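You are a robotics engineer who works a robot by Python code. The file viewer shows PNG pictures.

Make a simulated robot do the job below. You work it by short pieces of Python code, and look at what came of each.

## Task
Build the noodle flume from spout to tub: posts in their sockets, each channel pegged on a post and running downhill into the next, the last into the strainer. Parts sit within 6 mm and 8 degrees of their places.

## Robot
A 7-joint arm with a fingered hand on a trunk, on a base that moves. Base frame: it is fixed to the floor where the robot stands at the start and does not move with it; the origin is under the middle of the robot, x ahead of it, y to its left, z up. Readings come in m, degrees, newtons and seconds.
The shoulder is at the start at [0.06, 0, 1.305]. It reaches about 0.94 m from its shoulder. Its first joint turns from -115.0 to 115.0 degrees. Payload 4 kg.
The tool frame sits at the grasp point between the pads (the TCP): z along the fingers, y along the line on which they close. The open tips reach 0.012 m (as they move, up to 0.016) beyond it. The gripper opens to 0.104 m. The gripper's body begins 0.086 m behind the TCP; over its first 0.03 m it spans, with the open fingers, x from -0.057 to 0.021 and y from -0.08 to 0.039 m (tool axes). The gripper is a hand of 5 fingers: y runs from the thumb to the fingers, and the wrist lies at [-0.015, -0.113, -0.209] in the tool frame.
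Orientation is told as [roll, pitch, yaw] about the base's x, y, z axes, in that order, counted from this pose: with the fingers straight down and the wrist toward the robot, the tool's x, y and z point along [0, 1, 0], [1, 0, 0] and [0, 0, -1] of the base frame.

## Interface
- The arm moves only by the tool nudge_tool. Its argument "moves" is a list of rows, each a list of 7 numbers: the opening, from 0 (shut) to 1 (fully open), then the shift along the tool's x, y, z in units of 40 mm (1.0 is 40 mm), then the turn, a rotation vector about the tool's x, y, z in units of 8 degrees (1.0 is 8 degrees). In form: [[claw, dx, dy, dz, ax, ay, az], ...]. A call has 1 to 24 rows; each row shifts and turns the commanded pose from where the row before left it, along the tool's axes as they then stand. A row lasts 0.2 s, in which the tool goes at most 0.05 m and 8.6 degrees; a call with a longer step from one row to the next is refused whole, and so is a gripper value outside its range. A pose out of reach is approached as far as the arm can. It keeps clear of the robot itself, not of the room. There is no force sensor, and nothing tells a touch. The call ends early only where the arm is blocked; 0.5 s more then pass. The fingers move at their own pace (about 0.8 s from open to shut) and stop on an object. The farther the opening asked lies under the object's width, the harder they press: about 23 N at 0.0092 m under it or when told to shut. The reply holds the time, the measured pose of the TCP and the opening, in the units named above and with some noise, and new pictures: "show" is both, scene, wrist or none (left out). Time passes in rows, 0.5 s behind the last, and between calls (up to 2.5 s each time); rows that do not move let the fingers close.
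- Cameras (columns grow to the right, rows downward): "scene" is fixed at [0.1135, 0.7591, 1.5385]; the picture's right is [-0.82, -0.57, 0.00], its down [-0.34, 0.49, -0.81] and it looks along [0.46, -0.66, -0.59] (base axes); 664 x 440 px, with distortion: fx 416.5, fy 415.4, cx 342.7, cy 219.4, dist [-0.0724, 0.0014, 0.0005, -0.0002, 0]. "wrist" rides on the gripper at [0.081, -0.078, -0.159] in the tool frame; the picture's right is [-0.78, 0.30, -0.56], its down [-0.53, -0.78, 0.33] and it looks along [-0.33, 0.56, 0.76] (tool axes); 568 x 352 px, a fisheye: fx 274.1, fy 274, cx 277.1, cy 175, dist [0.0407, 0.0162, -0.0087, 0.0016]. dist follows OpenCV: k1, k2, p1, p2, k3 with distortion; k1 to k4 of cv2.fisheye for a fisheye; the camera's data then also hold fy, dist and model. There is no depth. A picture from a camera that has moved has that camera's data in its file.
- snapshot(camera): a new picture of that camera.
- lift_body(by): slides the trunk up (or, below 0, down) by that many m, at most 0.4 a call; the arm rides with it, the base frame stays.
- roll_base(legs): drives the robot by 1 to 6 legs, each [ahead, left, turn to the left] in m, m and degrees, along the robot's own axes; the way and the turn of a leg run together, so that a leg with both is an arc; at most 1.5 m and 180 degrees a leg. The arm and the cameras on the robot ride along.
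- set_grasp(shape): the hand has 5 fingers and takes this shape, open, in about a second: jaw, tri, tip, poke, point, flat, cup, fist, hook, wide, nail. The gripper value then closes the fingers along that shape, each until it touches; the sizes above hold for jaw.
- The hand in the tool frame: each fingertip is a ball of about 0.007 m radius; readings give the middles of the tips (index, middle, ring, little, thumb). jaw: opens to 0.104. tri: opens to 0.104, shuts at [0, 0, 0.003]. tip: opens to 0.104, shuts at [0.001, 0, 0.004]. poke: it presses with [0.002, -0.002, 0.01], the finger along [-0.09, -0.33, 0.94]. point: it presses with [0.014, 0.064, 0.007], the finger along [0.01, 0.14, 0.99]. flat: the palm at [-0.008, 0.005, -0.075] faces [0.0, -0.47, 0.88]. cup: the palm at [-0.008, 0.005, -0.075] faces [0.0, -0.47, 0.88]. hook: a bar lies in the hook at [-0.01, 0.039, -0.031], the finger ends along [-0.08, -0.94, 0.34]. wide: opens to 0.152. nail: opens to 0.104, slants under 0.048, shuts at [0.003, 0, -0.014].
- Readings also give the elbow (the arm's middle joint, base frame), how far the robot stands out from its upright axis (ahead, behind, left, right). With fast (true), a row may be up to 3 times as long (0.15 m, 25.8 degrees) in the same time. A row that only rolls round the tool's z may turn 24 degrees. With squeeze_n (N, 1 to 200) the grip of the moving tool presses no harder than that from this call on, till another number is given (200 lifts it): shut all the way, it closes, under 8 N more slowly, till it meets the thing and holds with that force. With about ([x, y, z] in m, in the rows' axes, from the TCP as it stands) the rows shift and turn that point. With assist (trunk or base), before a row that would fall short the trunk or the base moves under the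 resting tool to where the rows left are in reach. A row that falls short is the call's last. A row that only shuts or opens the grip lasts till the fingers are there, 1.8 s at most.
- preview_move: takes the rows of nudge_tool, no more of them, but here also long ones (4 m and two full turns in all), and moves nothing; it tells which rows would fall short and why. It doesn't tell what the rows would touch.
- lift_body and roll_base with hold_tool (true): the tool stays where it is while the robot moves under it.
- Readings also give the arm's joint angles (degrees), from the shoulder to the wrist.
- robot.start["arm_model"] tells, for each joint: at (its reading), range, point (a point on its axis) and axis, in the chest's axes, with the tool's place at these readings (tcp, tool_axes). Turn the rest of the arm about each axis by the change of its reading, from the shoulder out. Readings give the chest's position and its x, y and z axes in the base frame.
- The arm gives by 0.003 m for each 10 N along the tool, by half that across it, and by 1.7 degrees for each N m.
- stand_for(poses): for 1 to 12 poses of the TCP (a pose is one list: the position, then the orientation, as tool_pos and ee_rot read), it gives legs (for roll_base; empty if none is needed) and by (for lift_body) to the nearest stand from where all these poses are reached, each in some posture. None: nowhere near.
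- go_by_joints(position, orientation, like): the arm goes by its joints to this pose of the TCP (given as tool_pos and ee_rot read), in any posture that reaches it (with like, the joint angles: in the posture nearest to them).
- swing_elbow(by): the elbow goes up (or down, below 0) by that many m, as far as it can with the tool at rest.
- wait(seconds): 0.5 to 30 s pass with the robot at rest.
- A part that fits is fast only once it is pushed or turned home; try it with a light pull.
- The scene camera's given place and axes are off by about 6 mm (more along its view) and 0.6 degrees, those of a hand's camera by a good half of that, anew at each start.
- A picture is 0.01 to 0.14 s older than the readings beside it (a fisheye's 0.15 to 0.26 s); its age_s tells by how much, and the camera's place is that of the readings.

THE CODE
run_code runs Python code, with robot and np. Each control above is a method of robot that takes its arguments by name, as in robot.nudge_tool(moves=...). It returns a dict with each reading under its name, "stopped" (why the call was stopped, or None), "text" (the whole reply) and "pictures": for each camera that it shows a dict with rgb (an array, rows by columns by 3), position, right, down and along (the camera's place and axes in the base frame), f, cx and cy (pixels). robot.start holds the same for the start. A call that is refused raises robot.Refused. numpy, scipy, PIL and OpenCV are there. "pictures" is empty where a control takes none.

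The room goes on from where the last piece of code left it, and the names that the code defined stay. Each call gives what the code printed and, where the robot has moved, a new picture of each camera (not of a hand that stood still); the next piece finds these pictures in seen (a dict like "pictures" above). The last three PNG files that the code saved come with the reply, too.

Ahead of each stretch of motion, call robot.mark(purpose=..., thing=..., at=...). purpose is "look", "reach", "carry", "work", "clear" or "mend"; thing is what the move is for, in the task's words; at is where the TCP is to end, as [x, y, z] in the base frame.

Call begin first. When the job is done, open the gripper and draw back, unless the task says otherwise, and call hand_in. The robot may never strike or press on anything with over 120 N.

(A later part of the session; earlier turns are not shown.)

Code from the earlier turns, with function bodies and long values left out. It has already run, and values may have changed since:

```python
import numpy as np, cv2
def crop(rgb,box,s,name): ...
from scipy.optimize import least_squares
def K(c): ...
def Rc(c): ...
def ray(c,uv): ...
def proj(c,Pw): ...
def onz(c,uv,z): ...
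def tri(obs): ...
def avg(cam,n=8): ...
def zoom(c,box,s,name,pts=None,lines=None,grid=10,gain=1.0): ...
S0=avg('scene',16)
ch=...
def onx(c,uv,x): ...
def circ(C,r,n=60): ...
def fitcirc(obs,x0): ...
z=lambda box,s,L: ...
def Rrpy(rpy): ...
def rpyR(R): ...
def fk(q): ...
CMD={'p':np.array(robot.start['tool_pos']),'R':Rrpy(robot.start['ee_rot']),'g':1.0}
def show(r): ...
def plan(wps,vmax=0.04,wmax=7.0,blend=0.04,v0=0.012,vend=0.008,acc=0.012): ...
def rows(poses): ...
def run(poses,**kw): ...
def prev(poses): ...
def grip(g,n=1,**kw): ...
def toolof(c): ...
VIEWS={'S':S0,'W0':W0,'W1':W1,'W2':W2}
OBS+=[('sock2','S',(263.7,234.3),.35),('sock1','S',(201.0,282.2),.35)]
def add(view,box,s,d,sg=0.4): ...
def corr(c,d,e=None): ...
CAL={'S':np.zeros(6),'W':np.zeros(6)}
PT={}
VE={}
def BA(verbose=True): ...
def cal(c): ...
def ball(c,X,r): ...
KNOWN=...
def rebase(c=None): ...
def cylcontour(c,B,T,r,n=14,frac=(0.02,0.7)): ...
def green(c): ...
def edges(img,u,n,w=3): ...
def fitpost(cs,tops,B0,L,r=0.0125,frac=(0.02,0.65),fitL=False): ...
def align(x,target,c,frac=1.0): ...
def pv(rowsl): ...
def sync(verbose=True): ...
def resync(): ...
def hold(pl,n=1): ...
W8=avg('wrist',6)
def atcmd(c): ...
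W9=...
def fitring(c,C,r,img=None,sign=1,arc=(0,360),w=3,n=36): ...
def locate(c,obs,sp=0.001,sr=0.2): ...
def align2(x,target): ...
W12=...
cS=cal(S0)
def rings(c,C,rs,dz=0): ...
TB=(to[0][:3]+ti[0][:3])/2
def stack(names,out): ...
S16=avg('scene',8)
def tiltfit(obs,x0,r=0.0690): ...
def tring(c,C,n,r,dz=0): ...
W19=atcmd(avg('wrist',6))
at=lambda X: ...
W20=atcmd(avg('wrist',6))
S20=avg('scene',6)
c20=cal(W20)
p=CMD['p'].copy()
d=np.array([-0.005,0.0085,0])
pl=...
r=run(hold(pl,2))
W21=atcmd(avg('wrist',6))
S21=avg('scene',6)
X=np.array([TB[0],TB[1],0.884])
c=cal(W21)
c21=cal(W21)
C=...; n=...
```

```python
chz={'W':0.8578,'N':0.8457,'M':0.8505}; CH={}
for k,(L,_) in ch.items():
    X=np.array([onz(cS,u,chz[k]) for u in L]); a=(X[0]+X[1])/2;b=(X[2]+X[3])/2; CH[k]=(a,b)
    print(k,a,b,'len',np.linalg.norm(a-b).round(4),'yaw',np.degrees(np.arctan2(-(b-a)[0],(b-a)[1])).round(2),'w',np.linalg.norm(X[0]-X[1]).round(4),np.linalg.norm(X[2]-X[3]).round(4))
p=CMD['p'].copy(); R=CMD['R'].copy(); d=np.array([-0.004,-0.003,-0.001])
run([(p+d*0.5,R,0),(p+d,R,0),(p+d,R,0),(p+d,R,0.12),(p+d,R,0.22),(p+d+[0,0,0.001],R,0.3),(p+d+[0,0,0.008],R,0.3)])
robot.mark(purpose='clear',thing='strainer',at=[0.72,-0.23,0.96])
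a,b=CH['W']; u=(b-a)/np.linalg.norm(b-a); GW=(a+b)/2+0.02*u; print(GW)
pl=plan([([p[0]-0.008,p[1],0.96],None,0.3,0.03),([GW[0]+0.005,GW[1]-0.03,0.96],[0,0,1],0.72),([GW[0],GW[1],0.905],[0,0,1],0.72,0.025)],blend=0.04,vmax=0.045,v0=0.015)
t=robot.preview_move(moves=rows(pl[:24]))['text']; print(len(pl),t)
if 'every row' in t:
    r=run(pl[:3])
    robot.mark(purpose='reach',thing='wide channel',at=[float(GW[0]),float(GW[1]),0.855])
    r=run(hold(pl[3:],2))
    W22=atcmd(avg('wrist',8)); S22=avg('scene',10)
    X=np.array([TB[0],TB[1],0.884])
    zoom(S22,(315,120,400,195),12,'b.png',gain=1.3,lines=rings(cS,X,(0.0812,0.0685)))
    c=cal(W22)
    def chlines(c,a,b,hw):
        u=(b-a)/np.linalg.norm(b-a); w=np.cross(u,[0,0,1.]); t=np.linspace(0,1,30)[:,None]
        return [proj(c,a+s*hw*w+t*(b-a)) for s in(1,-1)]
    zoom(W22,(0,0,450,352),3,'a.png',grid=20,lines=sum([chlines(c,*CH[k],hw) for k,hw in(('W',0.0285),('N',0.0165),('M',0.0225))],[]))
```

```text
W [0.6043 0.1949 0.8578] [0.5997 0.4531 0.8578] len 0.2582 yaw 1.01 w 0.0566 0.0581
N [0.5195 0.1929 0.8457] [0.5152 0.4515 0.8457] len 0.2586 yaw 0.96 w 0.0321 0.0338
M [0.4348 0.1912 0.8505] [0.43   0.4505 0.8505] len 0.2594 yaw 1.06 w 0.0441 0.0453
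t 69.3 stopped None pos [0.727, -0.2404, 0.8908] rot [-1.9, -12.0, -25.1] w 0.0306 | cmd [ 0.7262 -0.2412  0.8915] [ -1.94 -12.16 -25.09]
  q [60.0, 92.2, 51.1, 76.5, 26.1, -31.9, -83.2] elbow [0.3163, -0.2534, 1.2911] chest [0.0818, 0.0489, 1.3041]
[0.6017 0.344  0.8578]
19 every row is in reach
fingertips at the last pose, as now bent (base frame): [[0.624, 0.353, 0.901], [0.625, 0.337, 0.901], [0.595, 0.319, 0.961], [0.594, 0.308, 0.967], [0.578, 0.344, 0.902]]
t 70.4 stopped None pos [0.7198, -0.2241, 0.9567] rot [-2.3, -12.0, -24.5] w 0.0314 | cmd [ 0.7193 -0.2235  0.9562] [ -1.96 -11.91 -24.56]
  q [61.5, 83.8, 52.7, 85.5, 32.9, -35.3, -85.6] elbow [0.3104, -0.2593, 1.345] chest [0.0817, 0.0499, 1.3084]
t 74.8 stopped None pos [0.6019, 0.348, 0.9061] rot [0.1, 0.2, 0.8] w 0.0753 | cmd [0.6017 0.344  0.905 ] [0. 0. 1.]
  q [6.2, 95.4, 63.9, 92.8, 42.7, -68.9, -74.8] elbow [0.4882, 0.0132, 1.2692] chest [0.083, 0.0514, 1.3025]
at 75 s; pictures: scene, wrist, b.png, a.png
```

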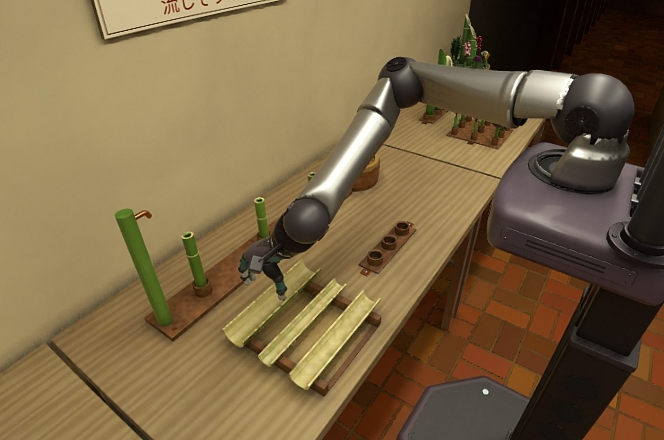

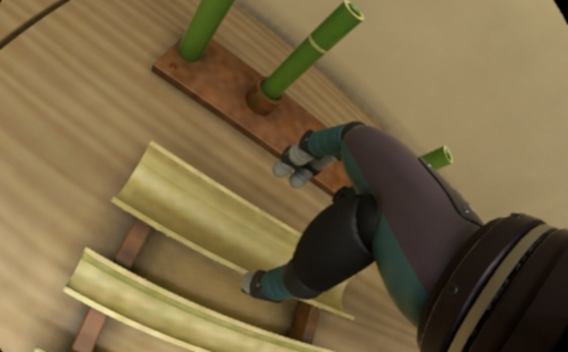

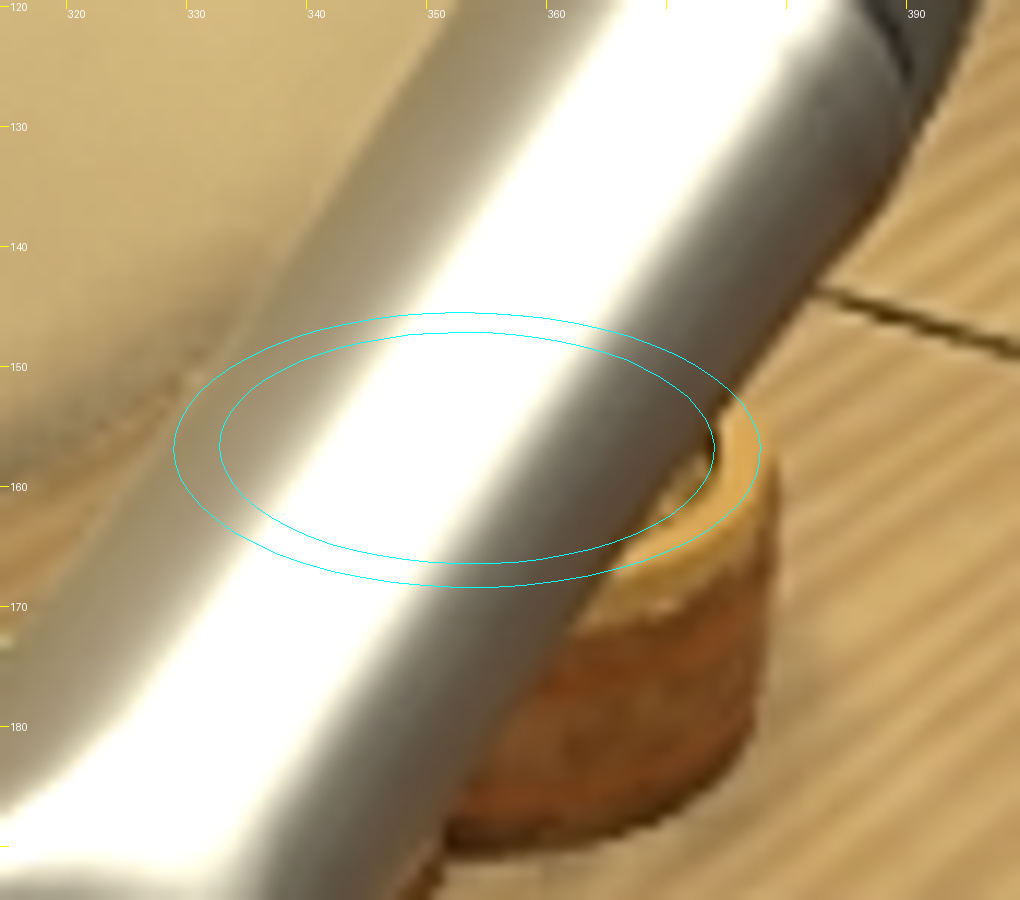

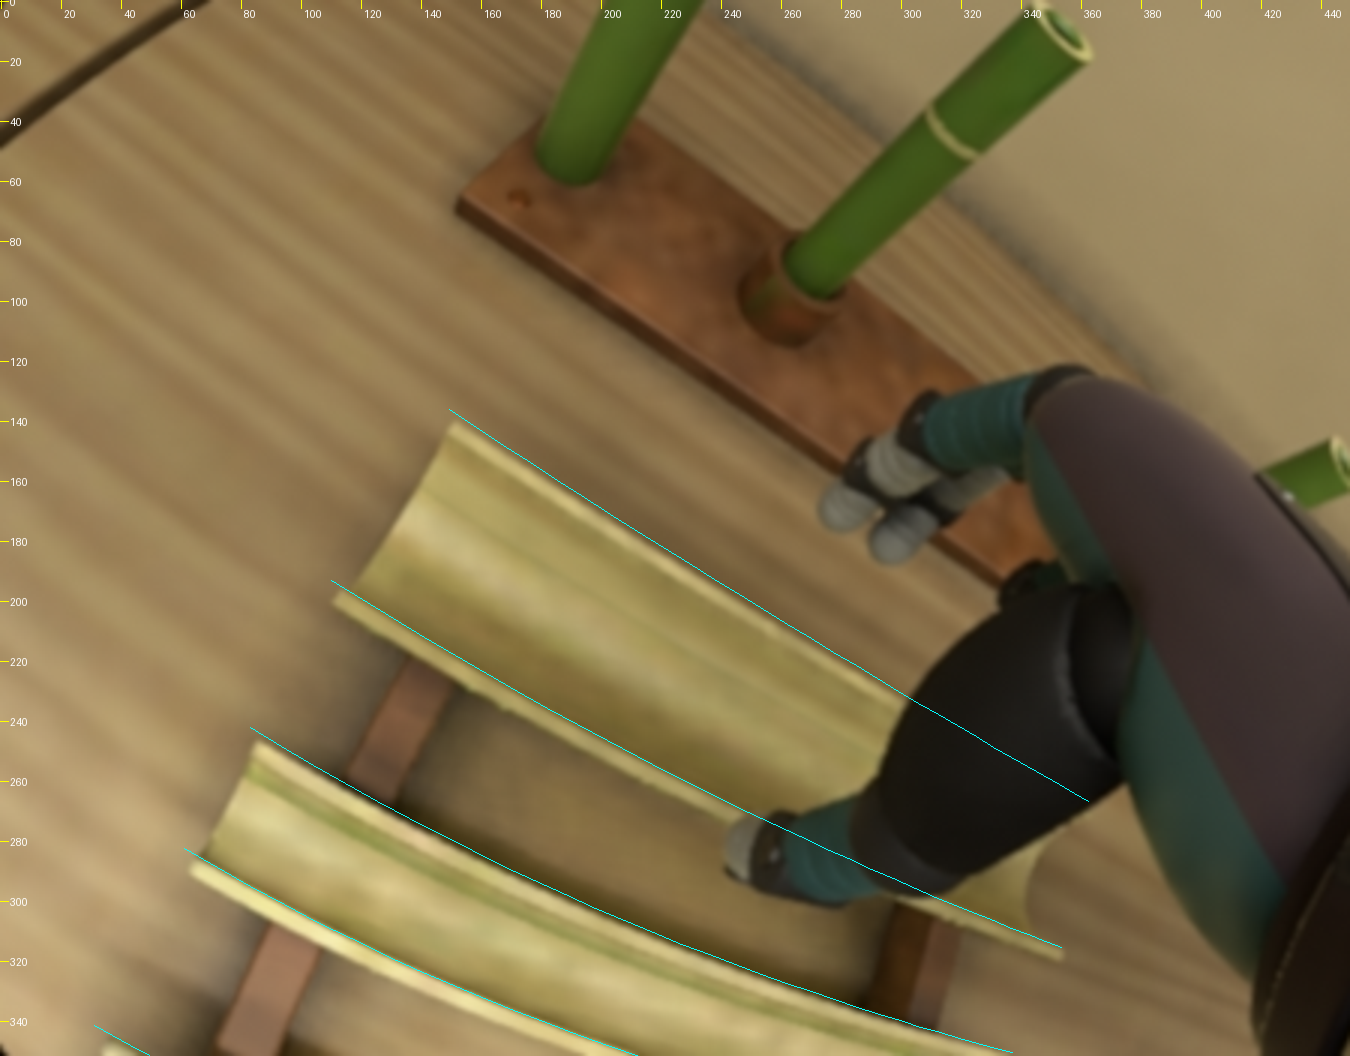

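```python
resync()
W22=avg('wrist',8); print(toolof(W22)[0],rpyR(toolof(W22)[1]))
zoom(W22,(50,125,200,305),6,'a.png',gain=1.1)
zoom(W22,(140,0,375,125),5,'b.png',gain=1.3)
zoom(W22,(280,260,380,340),8,'/tmp/1.png',gain=1.1)
zoom(W22,(410,130,470,190),8,'/tmp/2.png',gain=1.3)
stack(['/tmp/1.png','/tmp/2.png'],'c.png')
```

```text
sync [0.6017 0.3439 0.905 ] [-0.0085  0.0565  1.0605] n 25 res 0.0008 dcmd [-0.  -0.1  0. ]
[0.6024 0.346  0.9071] [-0.084   0.0985  0.7205]
at 75 s; pictures: scene, wrist, a.png, b.png, c.png
```

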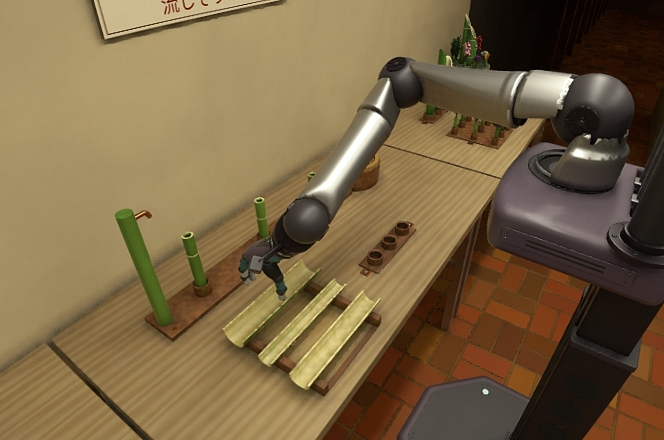

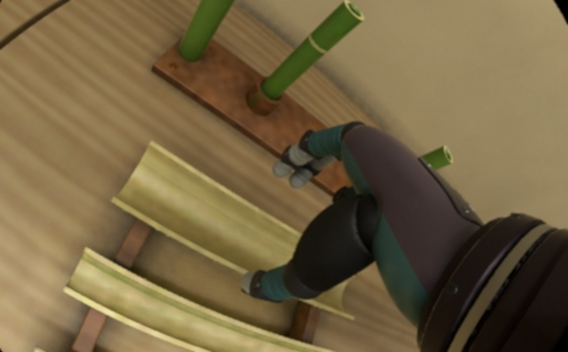

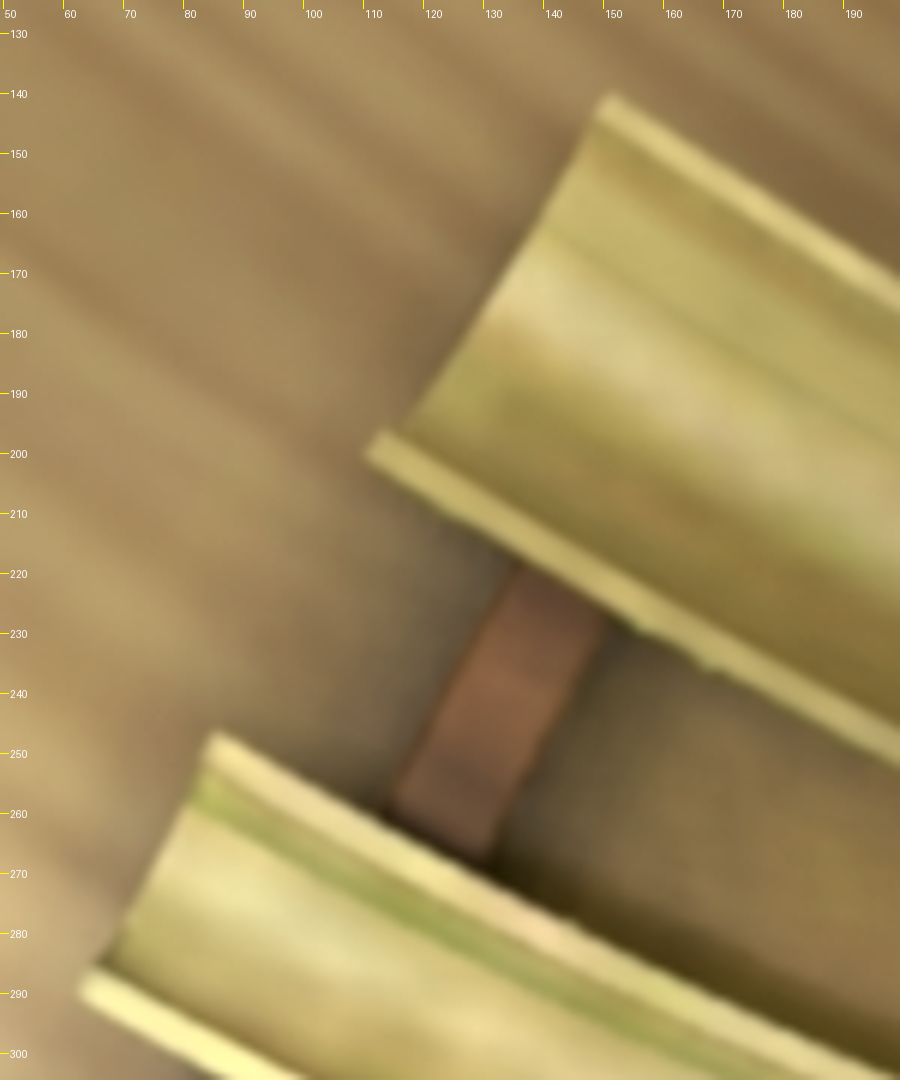

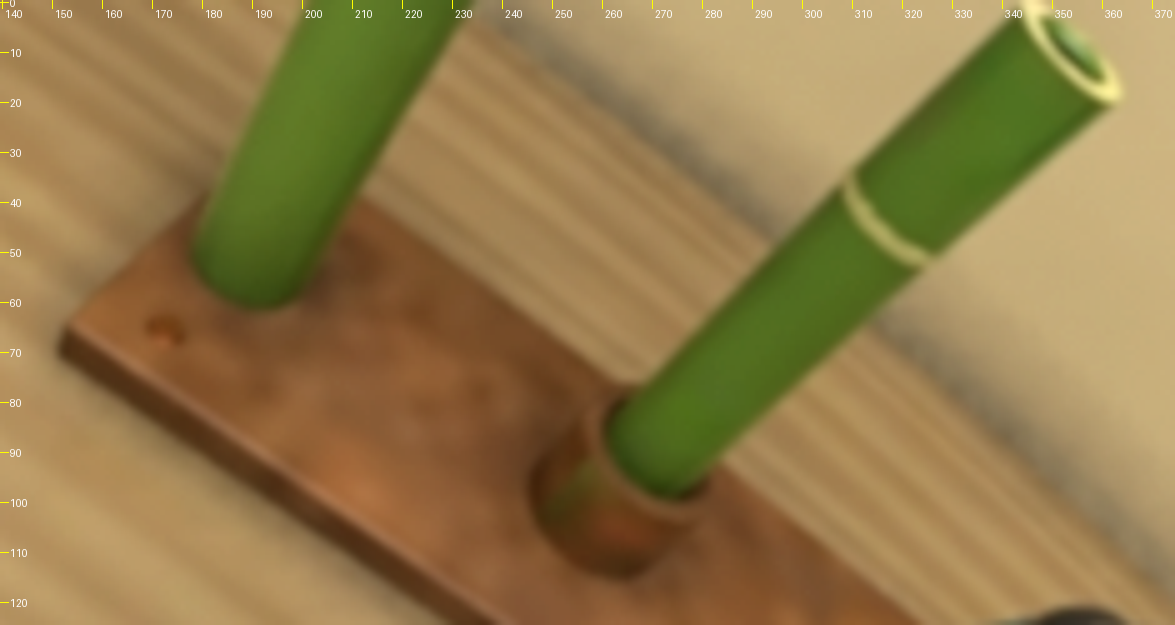

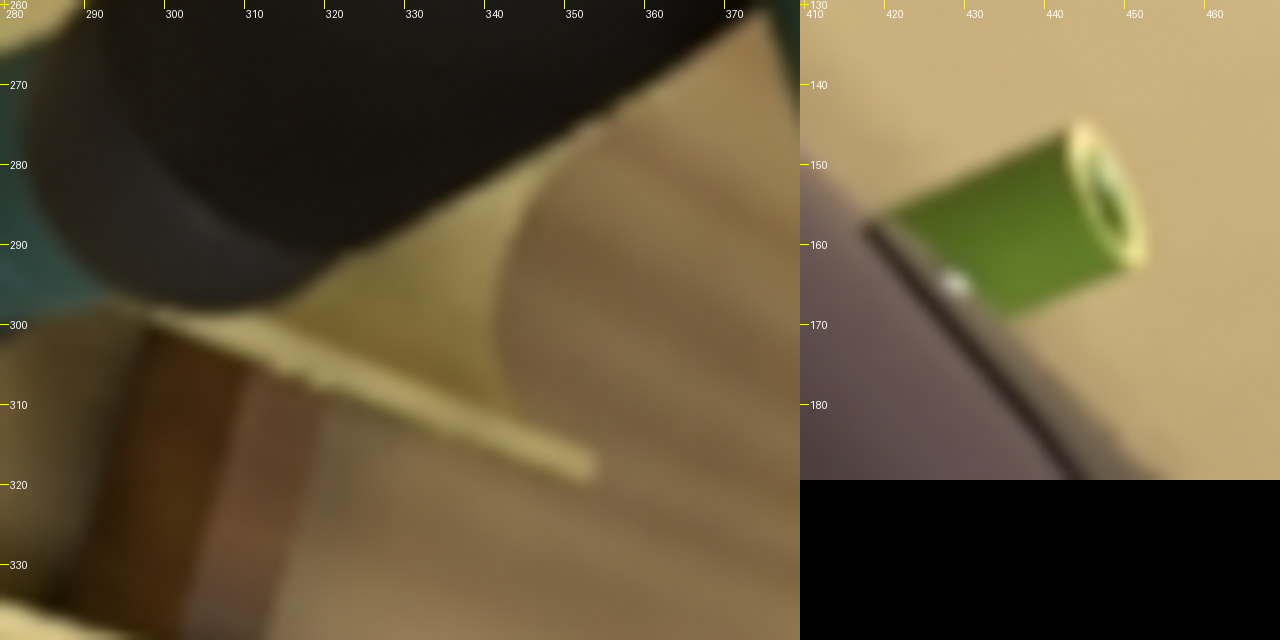

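```python
zoom(W8,(0,0,180,275),4,'/tmp/1.png',gain=1.1)
zoom(W8,(140,25,260,255),4,'/tmp/2.png',gain=1.3)
stack(['/tmp/1.png','/tmp/2.png'],'a.png')
zoom(W9,(0,20,50,80),8,'/tmp/1.png',gain=1.1)
zoom(W12,(0,20,50,80),8,'/tmp/2.png',gain=1.1)
zoom(W21,(0,0,50,60),8,'/tmp/3.png',gain=1.1)
stack(['/tmp/1.png','/tmp/2.png','/tmp/3.png'],'b.png')
zoom(S16,(176,225,198,245),20,'/tmp/1.png',grid=5)
zoom(S16,(248,190,270,210),20,'/tmp/2.png',grid=5)
zoom(S16,(302,155,344,180),16,'/tmp/3.png',grid=5)
stack(['/tmp/1.png','/tmp/2.png','/tmp/3.png'],'c.png')
```

```text
at 75 s; pictures: a.png, b.png, c.png
```

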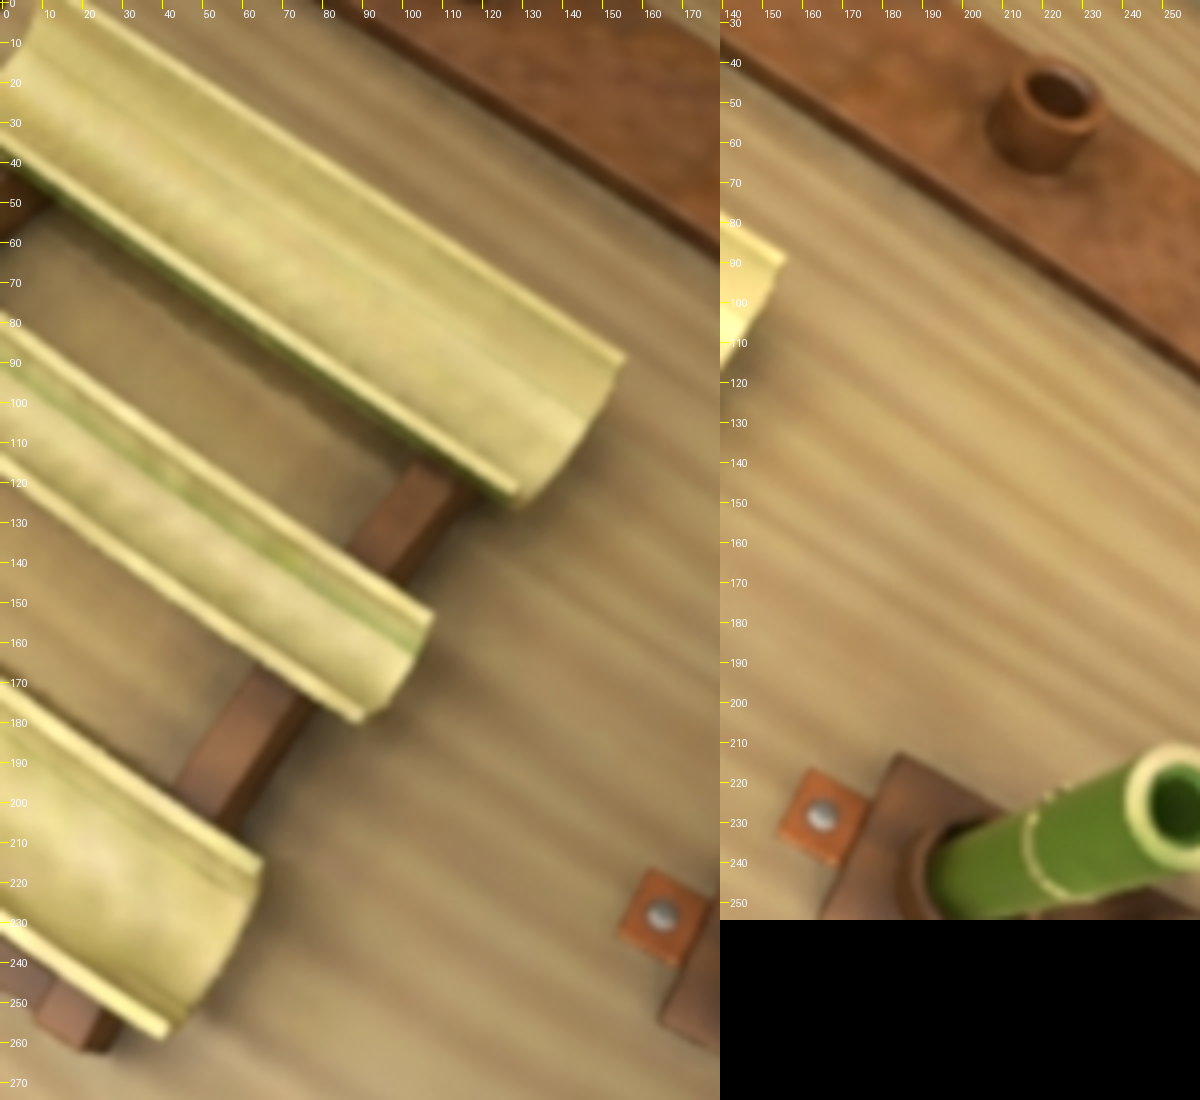

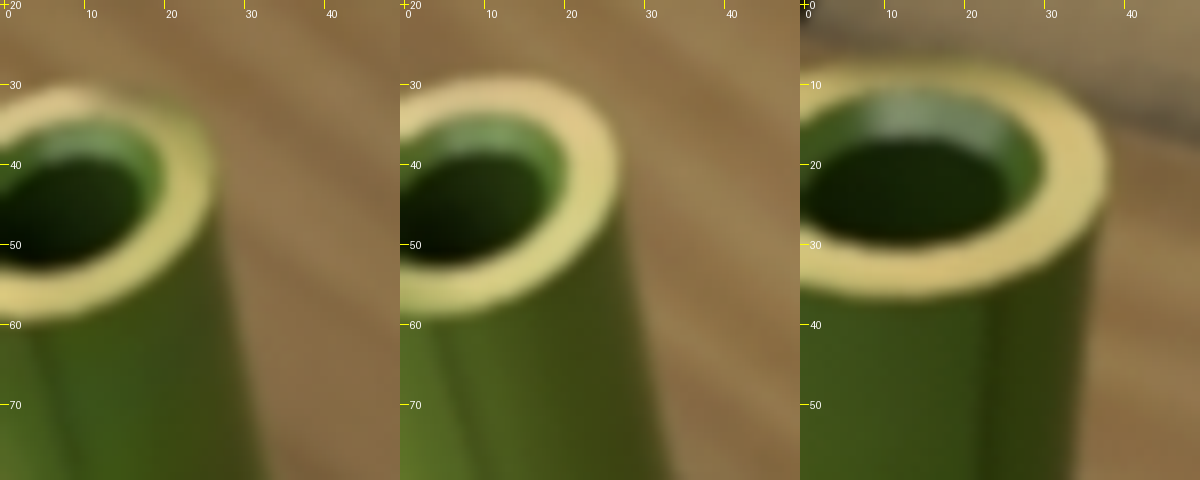

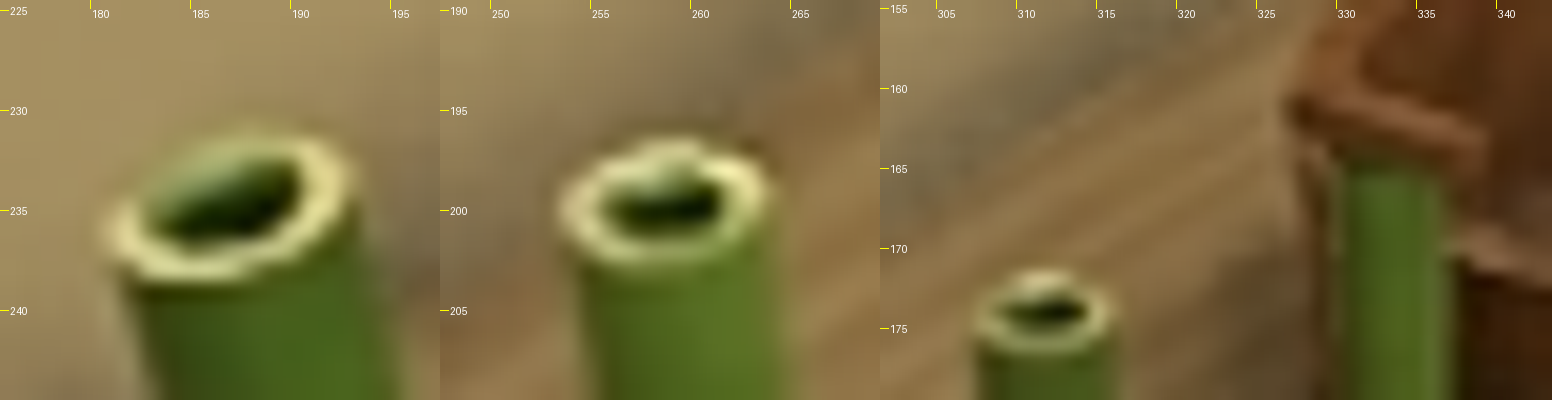

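```python
for k,(L,_) in ch.items():
    for nm,u in zip(('dn','uf','un'),L[1:]): OBS.append(('ch'+k+nm,'S',u,0.6))
VIEWS.update({'W8':W8,'W22':W22,'W9':W9,'W12':W12,'W19':W19,'W21':W21}); LOOSE={'W9','W12','W19','W21'}
add('W22',(50,125),6,{'chWuf':(603,103),'chWun':(373,441),'chNuf':(208,742),'chNun':(85,978)},0.3)
add('W22',(280,260),8,{'chWdn':(597,467)},0.3)
add('W22',(140,0),5,{'nail1':(166,332),'boardc2':(66,321),'top1':(1072,48)},0.5)
add('W22',(410,130),8,{'top2':(307,194)},0.5)
add('W8',(0,0),4,{'chWfar':(624,361),'chWdn':(516,489),'chNfar':(432,619),'chNdn':(361,717),'chMfar':(261,866),'chMdn':(167,1032),'screw1':(662,914),'rackc1':(659,1021)},0.3)
add('W8',(140,25),4,{'sock2':(338,95)}); add('W8',(170,130),5,{'postM':(427,483),'screw2':(723,851)})
add('W9',(0,20),8,{'top1':(62,193)},0.7); OBS+=[('sock2','W9',(205.4,244.35),0.4),('sock3','W9',(338.5,304.3),0.4)]
add('W12',(0,20),8,{'top2':(64,189)},0.7); OBS+=[('sock3','W12',(218.2,241.1),0.4)]; add('W12',(190,215),11,{'nail3':(591,873)})
add('W19',(0,50),5,{'nail3':(399,771),'boardc':(803,903),'top3':(44,98),'nail4':(462,428),'bar1':(836,236),'bar2':(902,264),'bar3':(809,467),'bar4':(884,490)},0.6)
add('W21',(0,0),4,{'nail3':(332,807),'boardc':(713,927),'nail4':(387,511),'bar1':(760,272),'bar2':(817,300),'bar3':(756,446),'bar4':(822,477)},0.6); add('W21',(0,0),8,{'top3':(107,168)},0.7)
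add('W2',(0,0),4,{'nail4':(1086,416)},0.7)
add('S',(176,225),20,{'top1':(228,206)},0.3); add('S',(248,190),20,{'top2':(224,201)},0.3); add('S',(302,155),16,{'top3':(163,311)},0.3)
import inspect
def BA(verbose=True):
    names=sorted({o[0] for o in OBS if sum(1 for q in OBS if q[0]==o[0])>1}); wv=[v for v in VIEWS if v!='S']
    X0=[PT[n] if n in PT else tri([(cal(VIEWS[o[1]]),o[2]) for o in OBS if o[0]==n])[0] for n in names]
    x0=np.r_[CAL['S'],CAL['W'],np.concatenate([VE.get(v,np.zeros(6)) for v in wv]),np.ravel(X0)]
    byv={v:[o for o in OBS if o[1]==v and o[0] in names] for v in VIEWS}
    def un(x):
        cams={'S':corr(S0,x[:6])}
        for i,v in enumerate(wv): cams[v]=corr(VIEWS[v],x[6:12],x[12+6*i:18+6*i])
        return cams,dict(zip(names,x[12+6*len(wv):].reshape(-1,3)))
    def res(x):
        cams,X=un(x); out=[x[:3]/[.005,.005,.008],x[3:6]/np.radians(.5),x[6:9]/.003,x[9:12]/np.radians(.3)]
        for i,v in enumerate(wv):
            k=2 if v in LOOSE else 1; out+=[x[12+6*i:15+6*i]/(.0008*k),x[15+6*i:18+6*i]/np.radians(.12*k)]
        for v,L in byv.items():
            if L: out.append(((proj(cams[v],[X[o[0]] for o in L])-np.array([o[2] for o in L]))/np.array([o[3] for o in L])[:,None]).ravel())
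        for v,Xw,uv,sg in KNOWN: out.append((proj(cams[v],Xw)[0]-uv)/sg)
        out.append(np.array([(X['sock1']+X['sock3']-2*X['sock2'])/0.0005]).ravel()); out.append([(X['sock1'][2]-X['sock3'][2])/0.0005])
        return np.concatenate(out)
    r=least_squares(res,x0,x_scale=0.001,loss='soft_l1',f_scale=2,max_nfev=15); cams,X=un(r.x)
    CAL['S']=r.x[:6];CAL['W']=r.x[6:12];PT.update(X)
    for i,v in enumerate(wv): VE[v]=r.x[12+6*i:18+6*i]
    sd=np.sqrt(np.diag(np.linalg.inv(r.jac.T@r.jac)))
    if verbose:
        print('cost',r.cost,'n',len(r.fun),'S',r.x[:3]*1000,np.degrees(r.x[3:6]),'W',r.x[6:9]*1000,np.degrees(r.x[9:12]),'sdW',sd[6:9]*1000)
        for i,n in enumerate(names): print(n,X[n],np.round(sd[12+6*len(wv)+3*i:][:3]*1000,1),'maxres',np.round(max(np.abs(proj(cams[o[1]],X[n])[0]-o[2]).max() for o in OBS if o[0]==n),1))
        for v in wv: print(v,np.round(VE[v][:3]*1000,1),np.round(np.degrees(VE[v][3:]),2))
        for v,Xw,uv,sg in KNOWN: print(' known',v,np.round(proj(cams[v],Xw)[0]-uv,1))
    return cams
cams=BA(); cS=cams['S']
```

```text
cost 21.434392167206347 n 320 S [2.5967 0.9651 2.6417] [-0.0998 -0.2723  0.1914] W [-0.8217  2.5667 -0.7341] [-0.1425  0.0352  0.3321] sdW [0.7323 0.7074 1.4564]
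bar1 [ 0.8122 -0.1563  0.9171] [2.8 1.5 2.7] maxres 0.1
bar2 [ 0.8114 -0.1669  0.9167] [2.9 1.7 2.7] maxres 0.1
bar3 [ 0.773  -0.1566  0.9176] [2.2 1.5 2.6] maxres 0.1
bar4 [ 0.7741 -0.1683  0.9148] [2.3 1.7 2.8] maxres 0.1
boardc [ 0.7439 -0.191   0.8126] [1.6 1.4 2.6] maxres 0.8
boardc2 [0.7339 0.5141 0.813 ] [1.7 1.4 2.7] maxres 0.7
chMdn [0.4118 0.1909 0.8507] [1.1 1.1 2.1] maxres 0.1
chMfar [0.4565 0.1916 0.8515] [1.1 1.1 2.1] maxres 0.6
chNdn [0.5025 0.193  0.8454] [1.2 1.1 2.3] maxres 0.2
chNfar [0.5357 0.1927 0.846 ] [1.2 1.2 2. ] maxres 0.6
chNuf [0.5303 0.4515 0.8468] [1.2 1.1 2.5] maxres 0.1
chNun [0.4981 0.4509 0.8445] [1.2 1.1 2.4] maxres 0.0
chWdn [0.575  0.194  0.8587] [1.1 1.1 1.6] maxres 0.5
chWfar [0.6318 0.1948 0.8582] [1.5 1.2 2. ] maxres 0.3
chWuf [0.6268 0.453  0.8586] [1.8 1.1 3. ] maxres 0.2
chWun [0.5715 0.4526 0.8556] [1.4 1.1 2.7] maxres 0.1
nail1 [0.7482 0.495  0.8146] [1.5 1.2 2.1] maxres 0.4
nail3 [ 0.7571 -0.1128  0.814 ] [1.3 1.1 1.9] maxres 0.3
nail4 [ 0.8299 -0.1117  0.8106] [3.1 1.2 4.1] maxres 0.3
postL [ 0.5124 -0.1021  0.9776] [0.9 0.8 1.3] maxres 0.1
postM [0.5107 0.0479 0.9464] [0.8 0.8 1.3] maxres 0.2
postS [ 0.5113 -0.0272  0.9159] [0.9 0.8 1.4] maxres 0.1
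rackc1 [0.4812 0.0815 0.8032] [1.1 1.  2. ] maxres 0.3
rackc2 [ 0.4844 -0.1365  0.8028] [1.2 1.2 2.3] maxres 0.5
screw1 [0.5098 0.0952 0.8037] [1.  0.9 1.5] maxres 0.4
screw2 [ 0.5131 -0.1487  0.803 ] [1.  1.  1.5] maxres 0.4
sock1 [0.7844 0.3822 0.8436] [1.4 1.1 1.5] maxres 0.2
sock2 [0.7877 0.1651 0.8436] [1.2 0.9 1.5] maxres 0.2
sock3 [ 0.7911 -0.0521  0.8436] [1.2 1.  1.5] maxres 0.2
top1 [0.785  0.382  0.9866] [1.5 1.1 1.5] maxres 0.2
top2 [0.7874 0.1646 0.9559] [1.3 1.3 1.5] maxres 0.1
top3 [ 0.791  -0.0525  0.9247] [1.3 1.1 1.5] maxres 0.2
W0 [ 0.1 -0.2  0.1] [-0.08 -0.06 -0.02]
W1 [ 0.  -0.1 -0.1] [-0.    0.01  0.02]
W2 [-0.1 -0.3  0.5] [-0.06 -0.02 -0.05]
W4 [-0.5  0.1 -0.5] [0.07 0.07 0.01]
W3 [-0.4  1.1 -0.2] [0.1  0.05 0.01]
W8 [ 0.3 -1.   0.5] [-0.05 -0.05 -0.04]
W22 [ 0.6  0.5 -0.4] [ 0.05 -0.03  0.03]
W9 [-0.1 -0.9  0.5] [-0.14 -0.06 -0.06]
W12 [ 0.2 -0.5  0.1] [-0.02 -0.02 -0.05]
W19 [-1.1  0.2 -0.7] [-0.03  0.13  0.05]
W21 [0.3 1.4 0.3] [ 0.2  -0.03  0.01]
 known W2 [ 0.1 -0.1]
 known W2 [-0.4 -0.2]
 known W2 [0.9 0.5]
 known S [0.3 0.1]
 known S [-0.2  0.2]
at 75 s; pictures: none, as the robot has not moved
```

```python
CH['W']=((PT['chWfar']+PT['chWdn'])/2*[1,1,0]+[0,0,0.858],(PT['chWuf']+PT['chWun'])/2*[1,1,0]+[0,0,0.858])
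CH['N']=((PT['chNfar']+PT['chNdn'])/2*[1,1,0]+[0,0,0.8457],(PT['chNuf']+PT['chNun'])/2*[1,1,0]+[0,0,0.8457])
a,b=CH['W']; u=(b-a)/np.linalg.norm(b-a); GW=(a+b)/2+0.024*u; print(GW)
g=np.array([GW[0]-0.0005,GW[1]-0.002,0.8545])
pl=plan([(g+[0,0,0.02],[0,0,1],0.72),(g,None,0.72,0.008)],vmax=0.015,vend=0.004,blend=0.008)
r=run(hold(pl,1)); print(r['fingertips'])
W23=avg('wrist',6); S23=avg('scene',6); print(toolof(W23)[0],rpyR(toolof(W23)[1]))
c=cal(W23)
zoom(W23,(80,90,400,330),4,'a.png',grid=20,lines=sum([chlines(c,*CH[k],hw) for k,hw in(('W',0.028),('N',0.0163))],[]))
tips=toolof(W23)[0]+np.array(r['fingertips'])@toolof(W23)[1].T; print(tips)
zoom(S23,(215,245,330,350),8,'b.png',lines=[ball(cS,t,0.007) for t in tips[[0,1,4]]])
```

```text
[0.6009 0.3476 0.858 ]
t 76.1 stopped None pos [0.6017, 0.3474, 0.8544] rot [0.1, 0.2, 0.8] w 0.0753 | cmd [0.6004 0.3456 0.8545] [0. 0. 1.]
  q [4.5, 100.3, 60.3, 88.0, 38.1, -65.9, -72.3] elbow [0.4818, 0.0262, 1.2355] chest [0.0815, 0.0532, 1.3006]
[[0.009, 0.044, 0.004], [-0.0087, 0.0452, 0.004], [-0.0252, -0.0074, -0.0546], [-0.0357, -0.0078, -0.0621], [0.0005, -0.0456, 0.0033]]
[0.6007 0.3462 0.8541] [-0.1136  0.225   0.8243]
[[0.6446 0.3558 0.8499]
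 [0.646  0.3381 0.8499]
 [0.5939 0.321  0.9087]
 [0.5937 0.3105 0.9163]
 [0.5551 0.346  0.8509]]
at 76 s; pictures: scene, wrist, a.png, b.png
```

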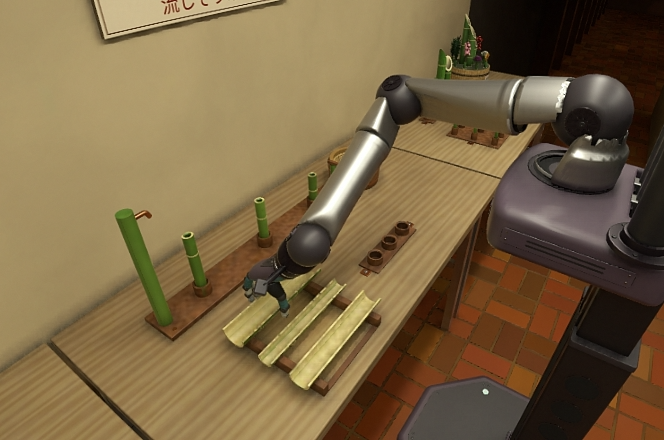

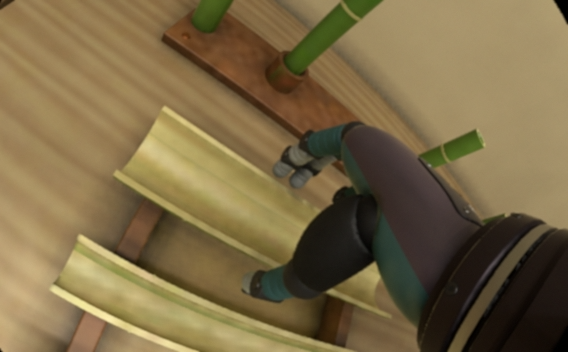

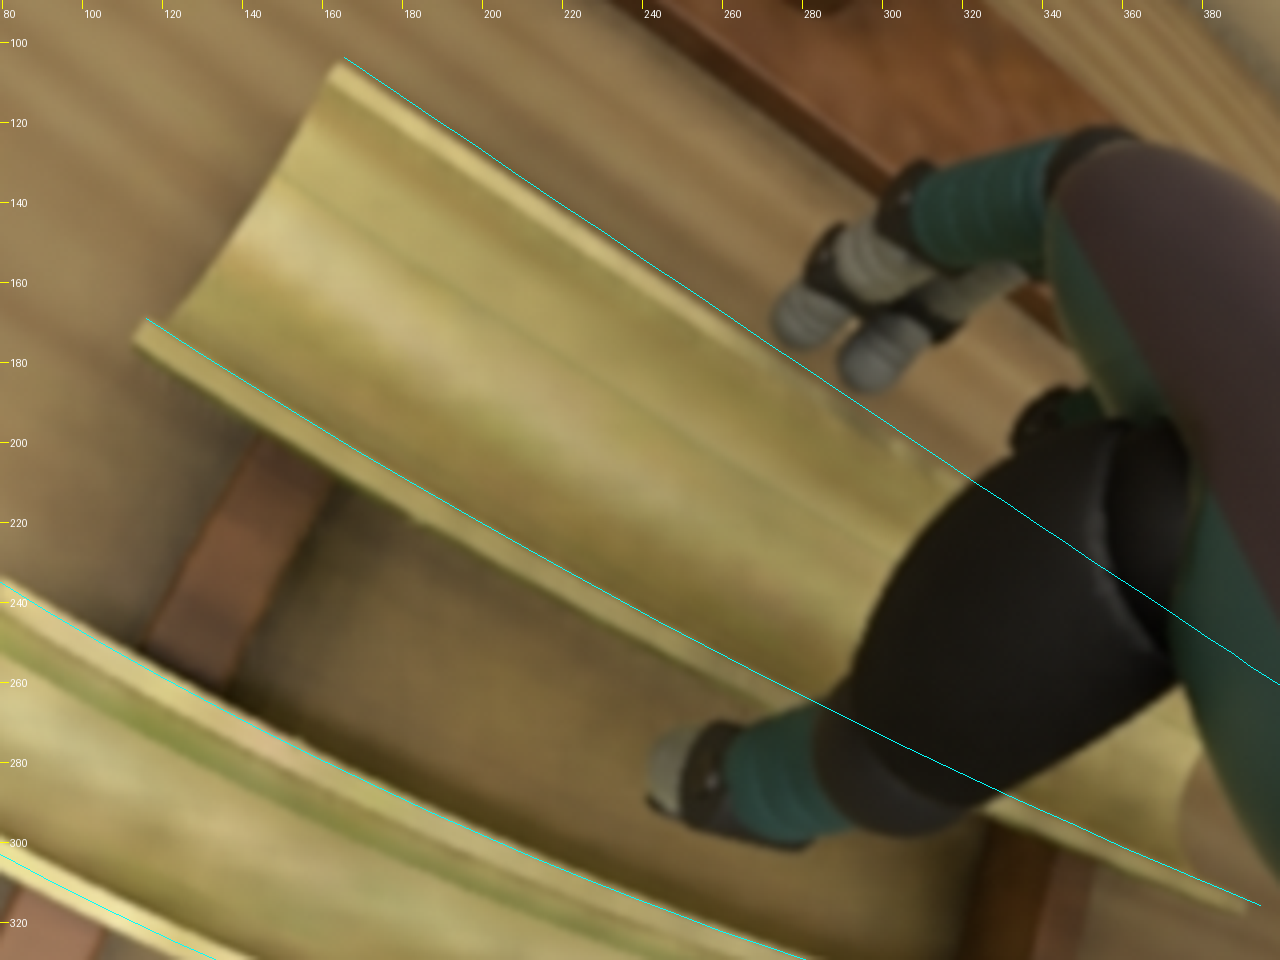

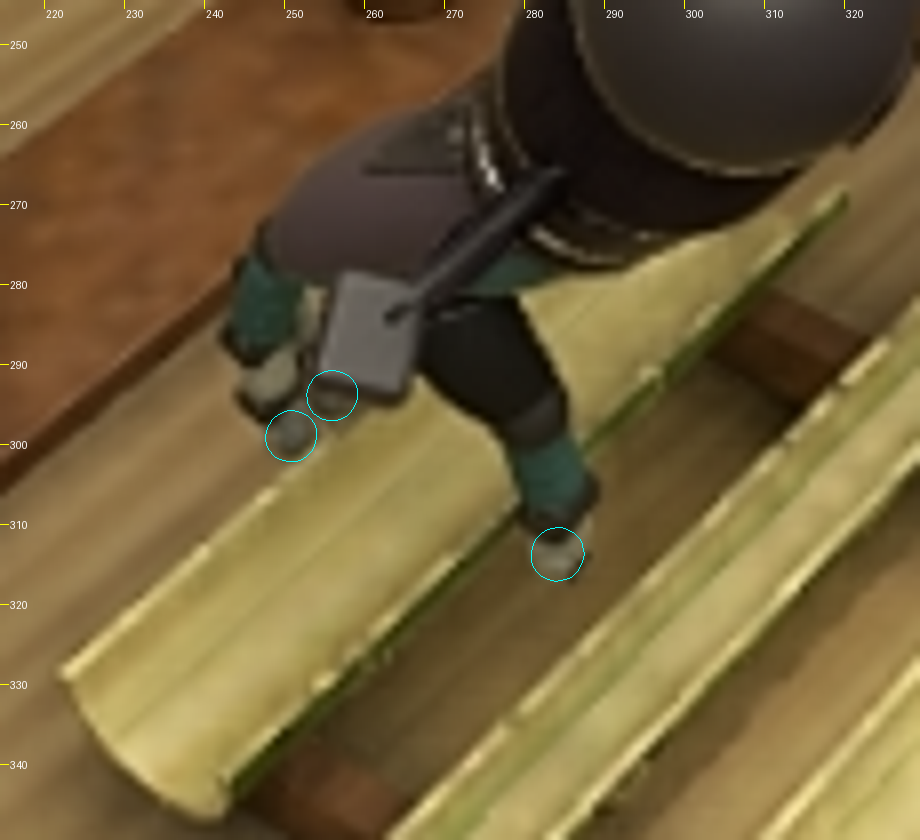

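```python
p=CMD['p'].copy();R=CMD['R'].copy()
r=run([(p,R,0.6),(p,R,0.49),(p,R,0.49),(p,R,0.49)]); print(r['fingertips'])
robot.mark(purpose='carry',thing='wide channel',at=[0.791,-0.075,0.958])
pl=plan([(p+[0,0,0.05],None,None,0.015),(p+[0.02,-0.04,0.13],[3,0,1],None)],vmax=0.03,v0=0.004,vend=0.008,blend=0.025,acc=0.008)
r=run(hold(pl,2)); print(r['fingertips'])
W24=avg('wrist',8); S24=avg('scene',12); print(toolof(W24)[0],rpyR(toolof(W24)[1]))
zoom(W24,(80,70,420,340),4,'a.png',grid=20)
zoom(S24,(200,195,340,320),8,'b.png',gain=1.2)
```

```text
t 78.1 stopped None pos [0.6018, 0.3474, 0.8544] rot [0.1, 0.2, 0.8] w 0.0542 | cmd [0.6004 0.3456 0.8545] [0. 0. 1.]
  q [4.4, 100.3, 60.3, 88.0, 38.1, -65.9, -72.2] elbow [0.4818, 0.0262, 1.2355] chest [0.0816, 0.0531, 1.3006]
[[0.0095, 0.0355, 0.0038], [-0.0088, 0.0348, 0.0035], [-0.0246, -0.0052, -0.0655], [-0.0364, -0.0057, -0.0703], [-0.0005, -0.0335, 0.0028]]
t 80.5 stopped None pos [0.6226, 0.3063, 0.9832] rot [2.8, 0.1, 0.8] w 0.0538 | cmd [0.6204 0.3056 0.9845] [3. 0. 1.]
  q [16.3, 87.3, 69.1, 100.7, 48.7, -67.3, -80.1] elbow [0.4765, -0.0487, 1.3182] chest [0.0823, 0.0516, 1.3029]
[[0.0095, 0.0355, 0.0038], [-0.0088, 0.0348, 0.0035], [-0.0246, -0.0041, -0.0665], [-0.0368, -0.0044, -0.0718], [-0.0005, -0.0335, 0.0028]]
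[0.6228 0.3053 0.9835] [2.6475 0.0934 0.7495]
at 81 s; pictures: scene, wrist, a.png, b.png
```

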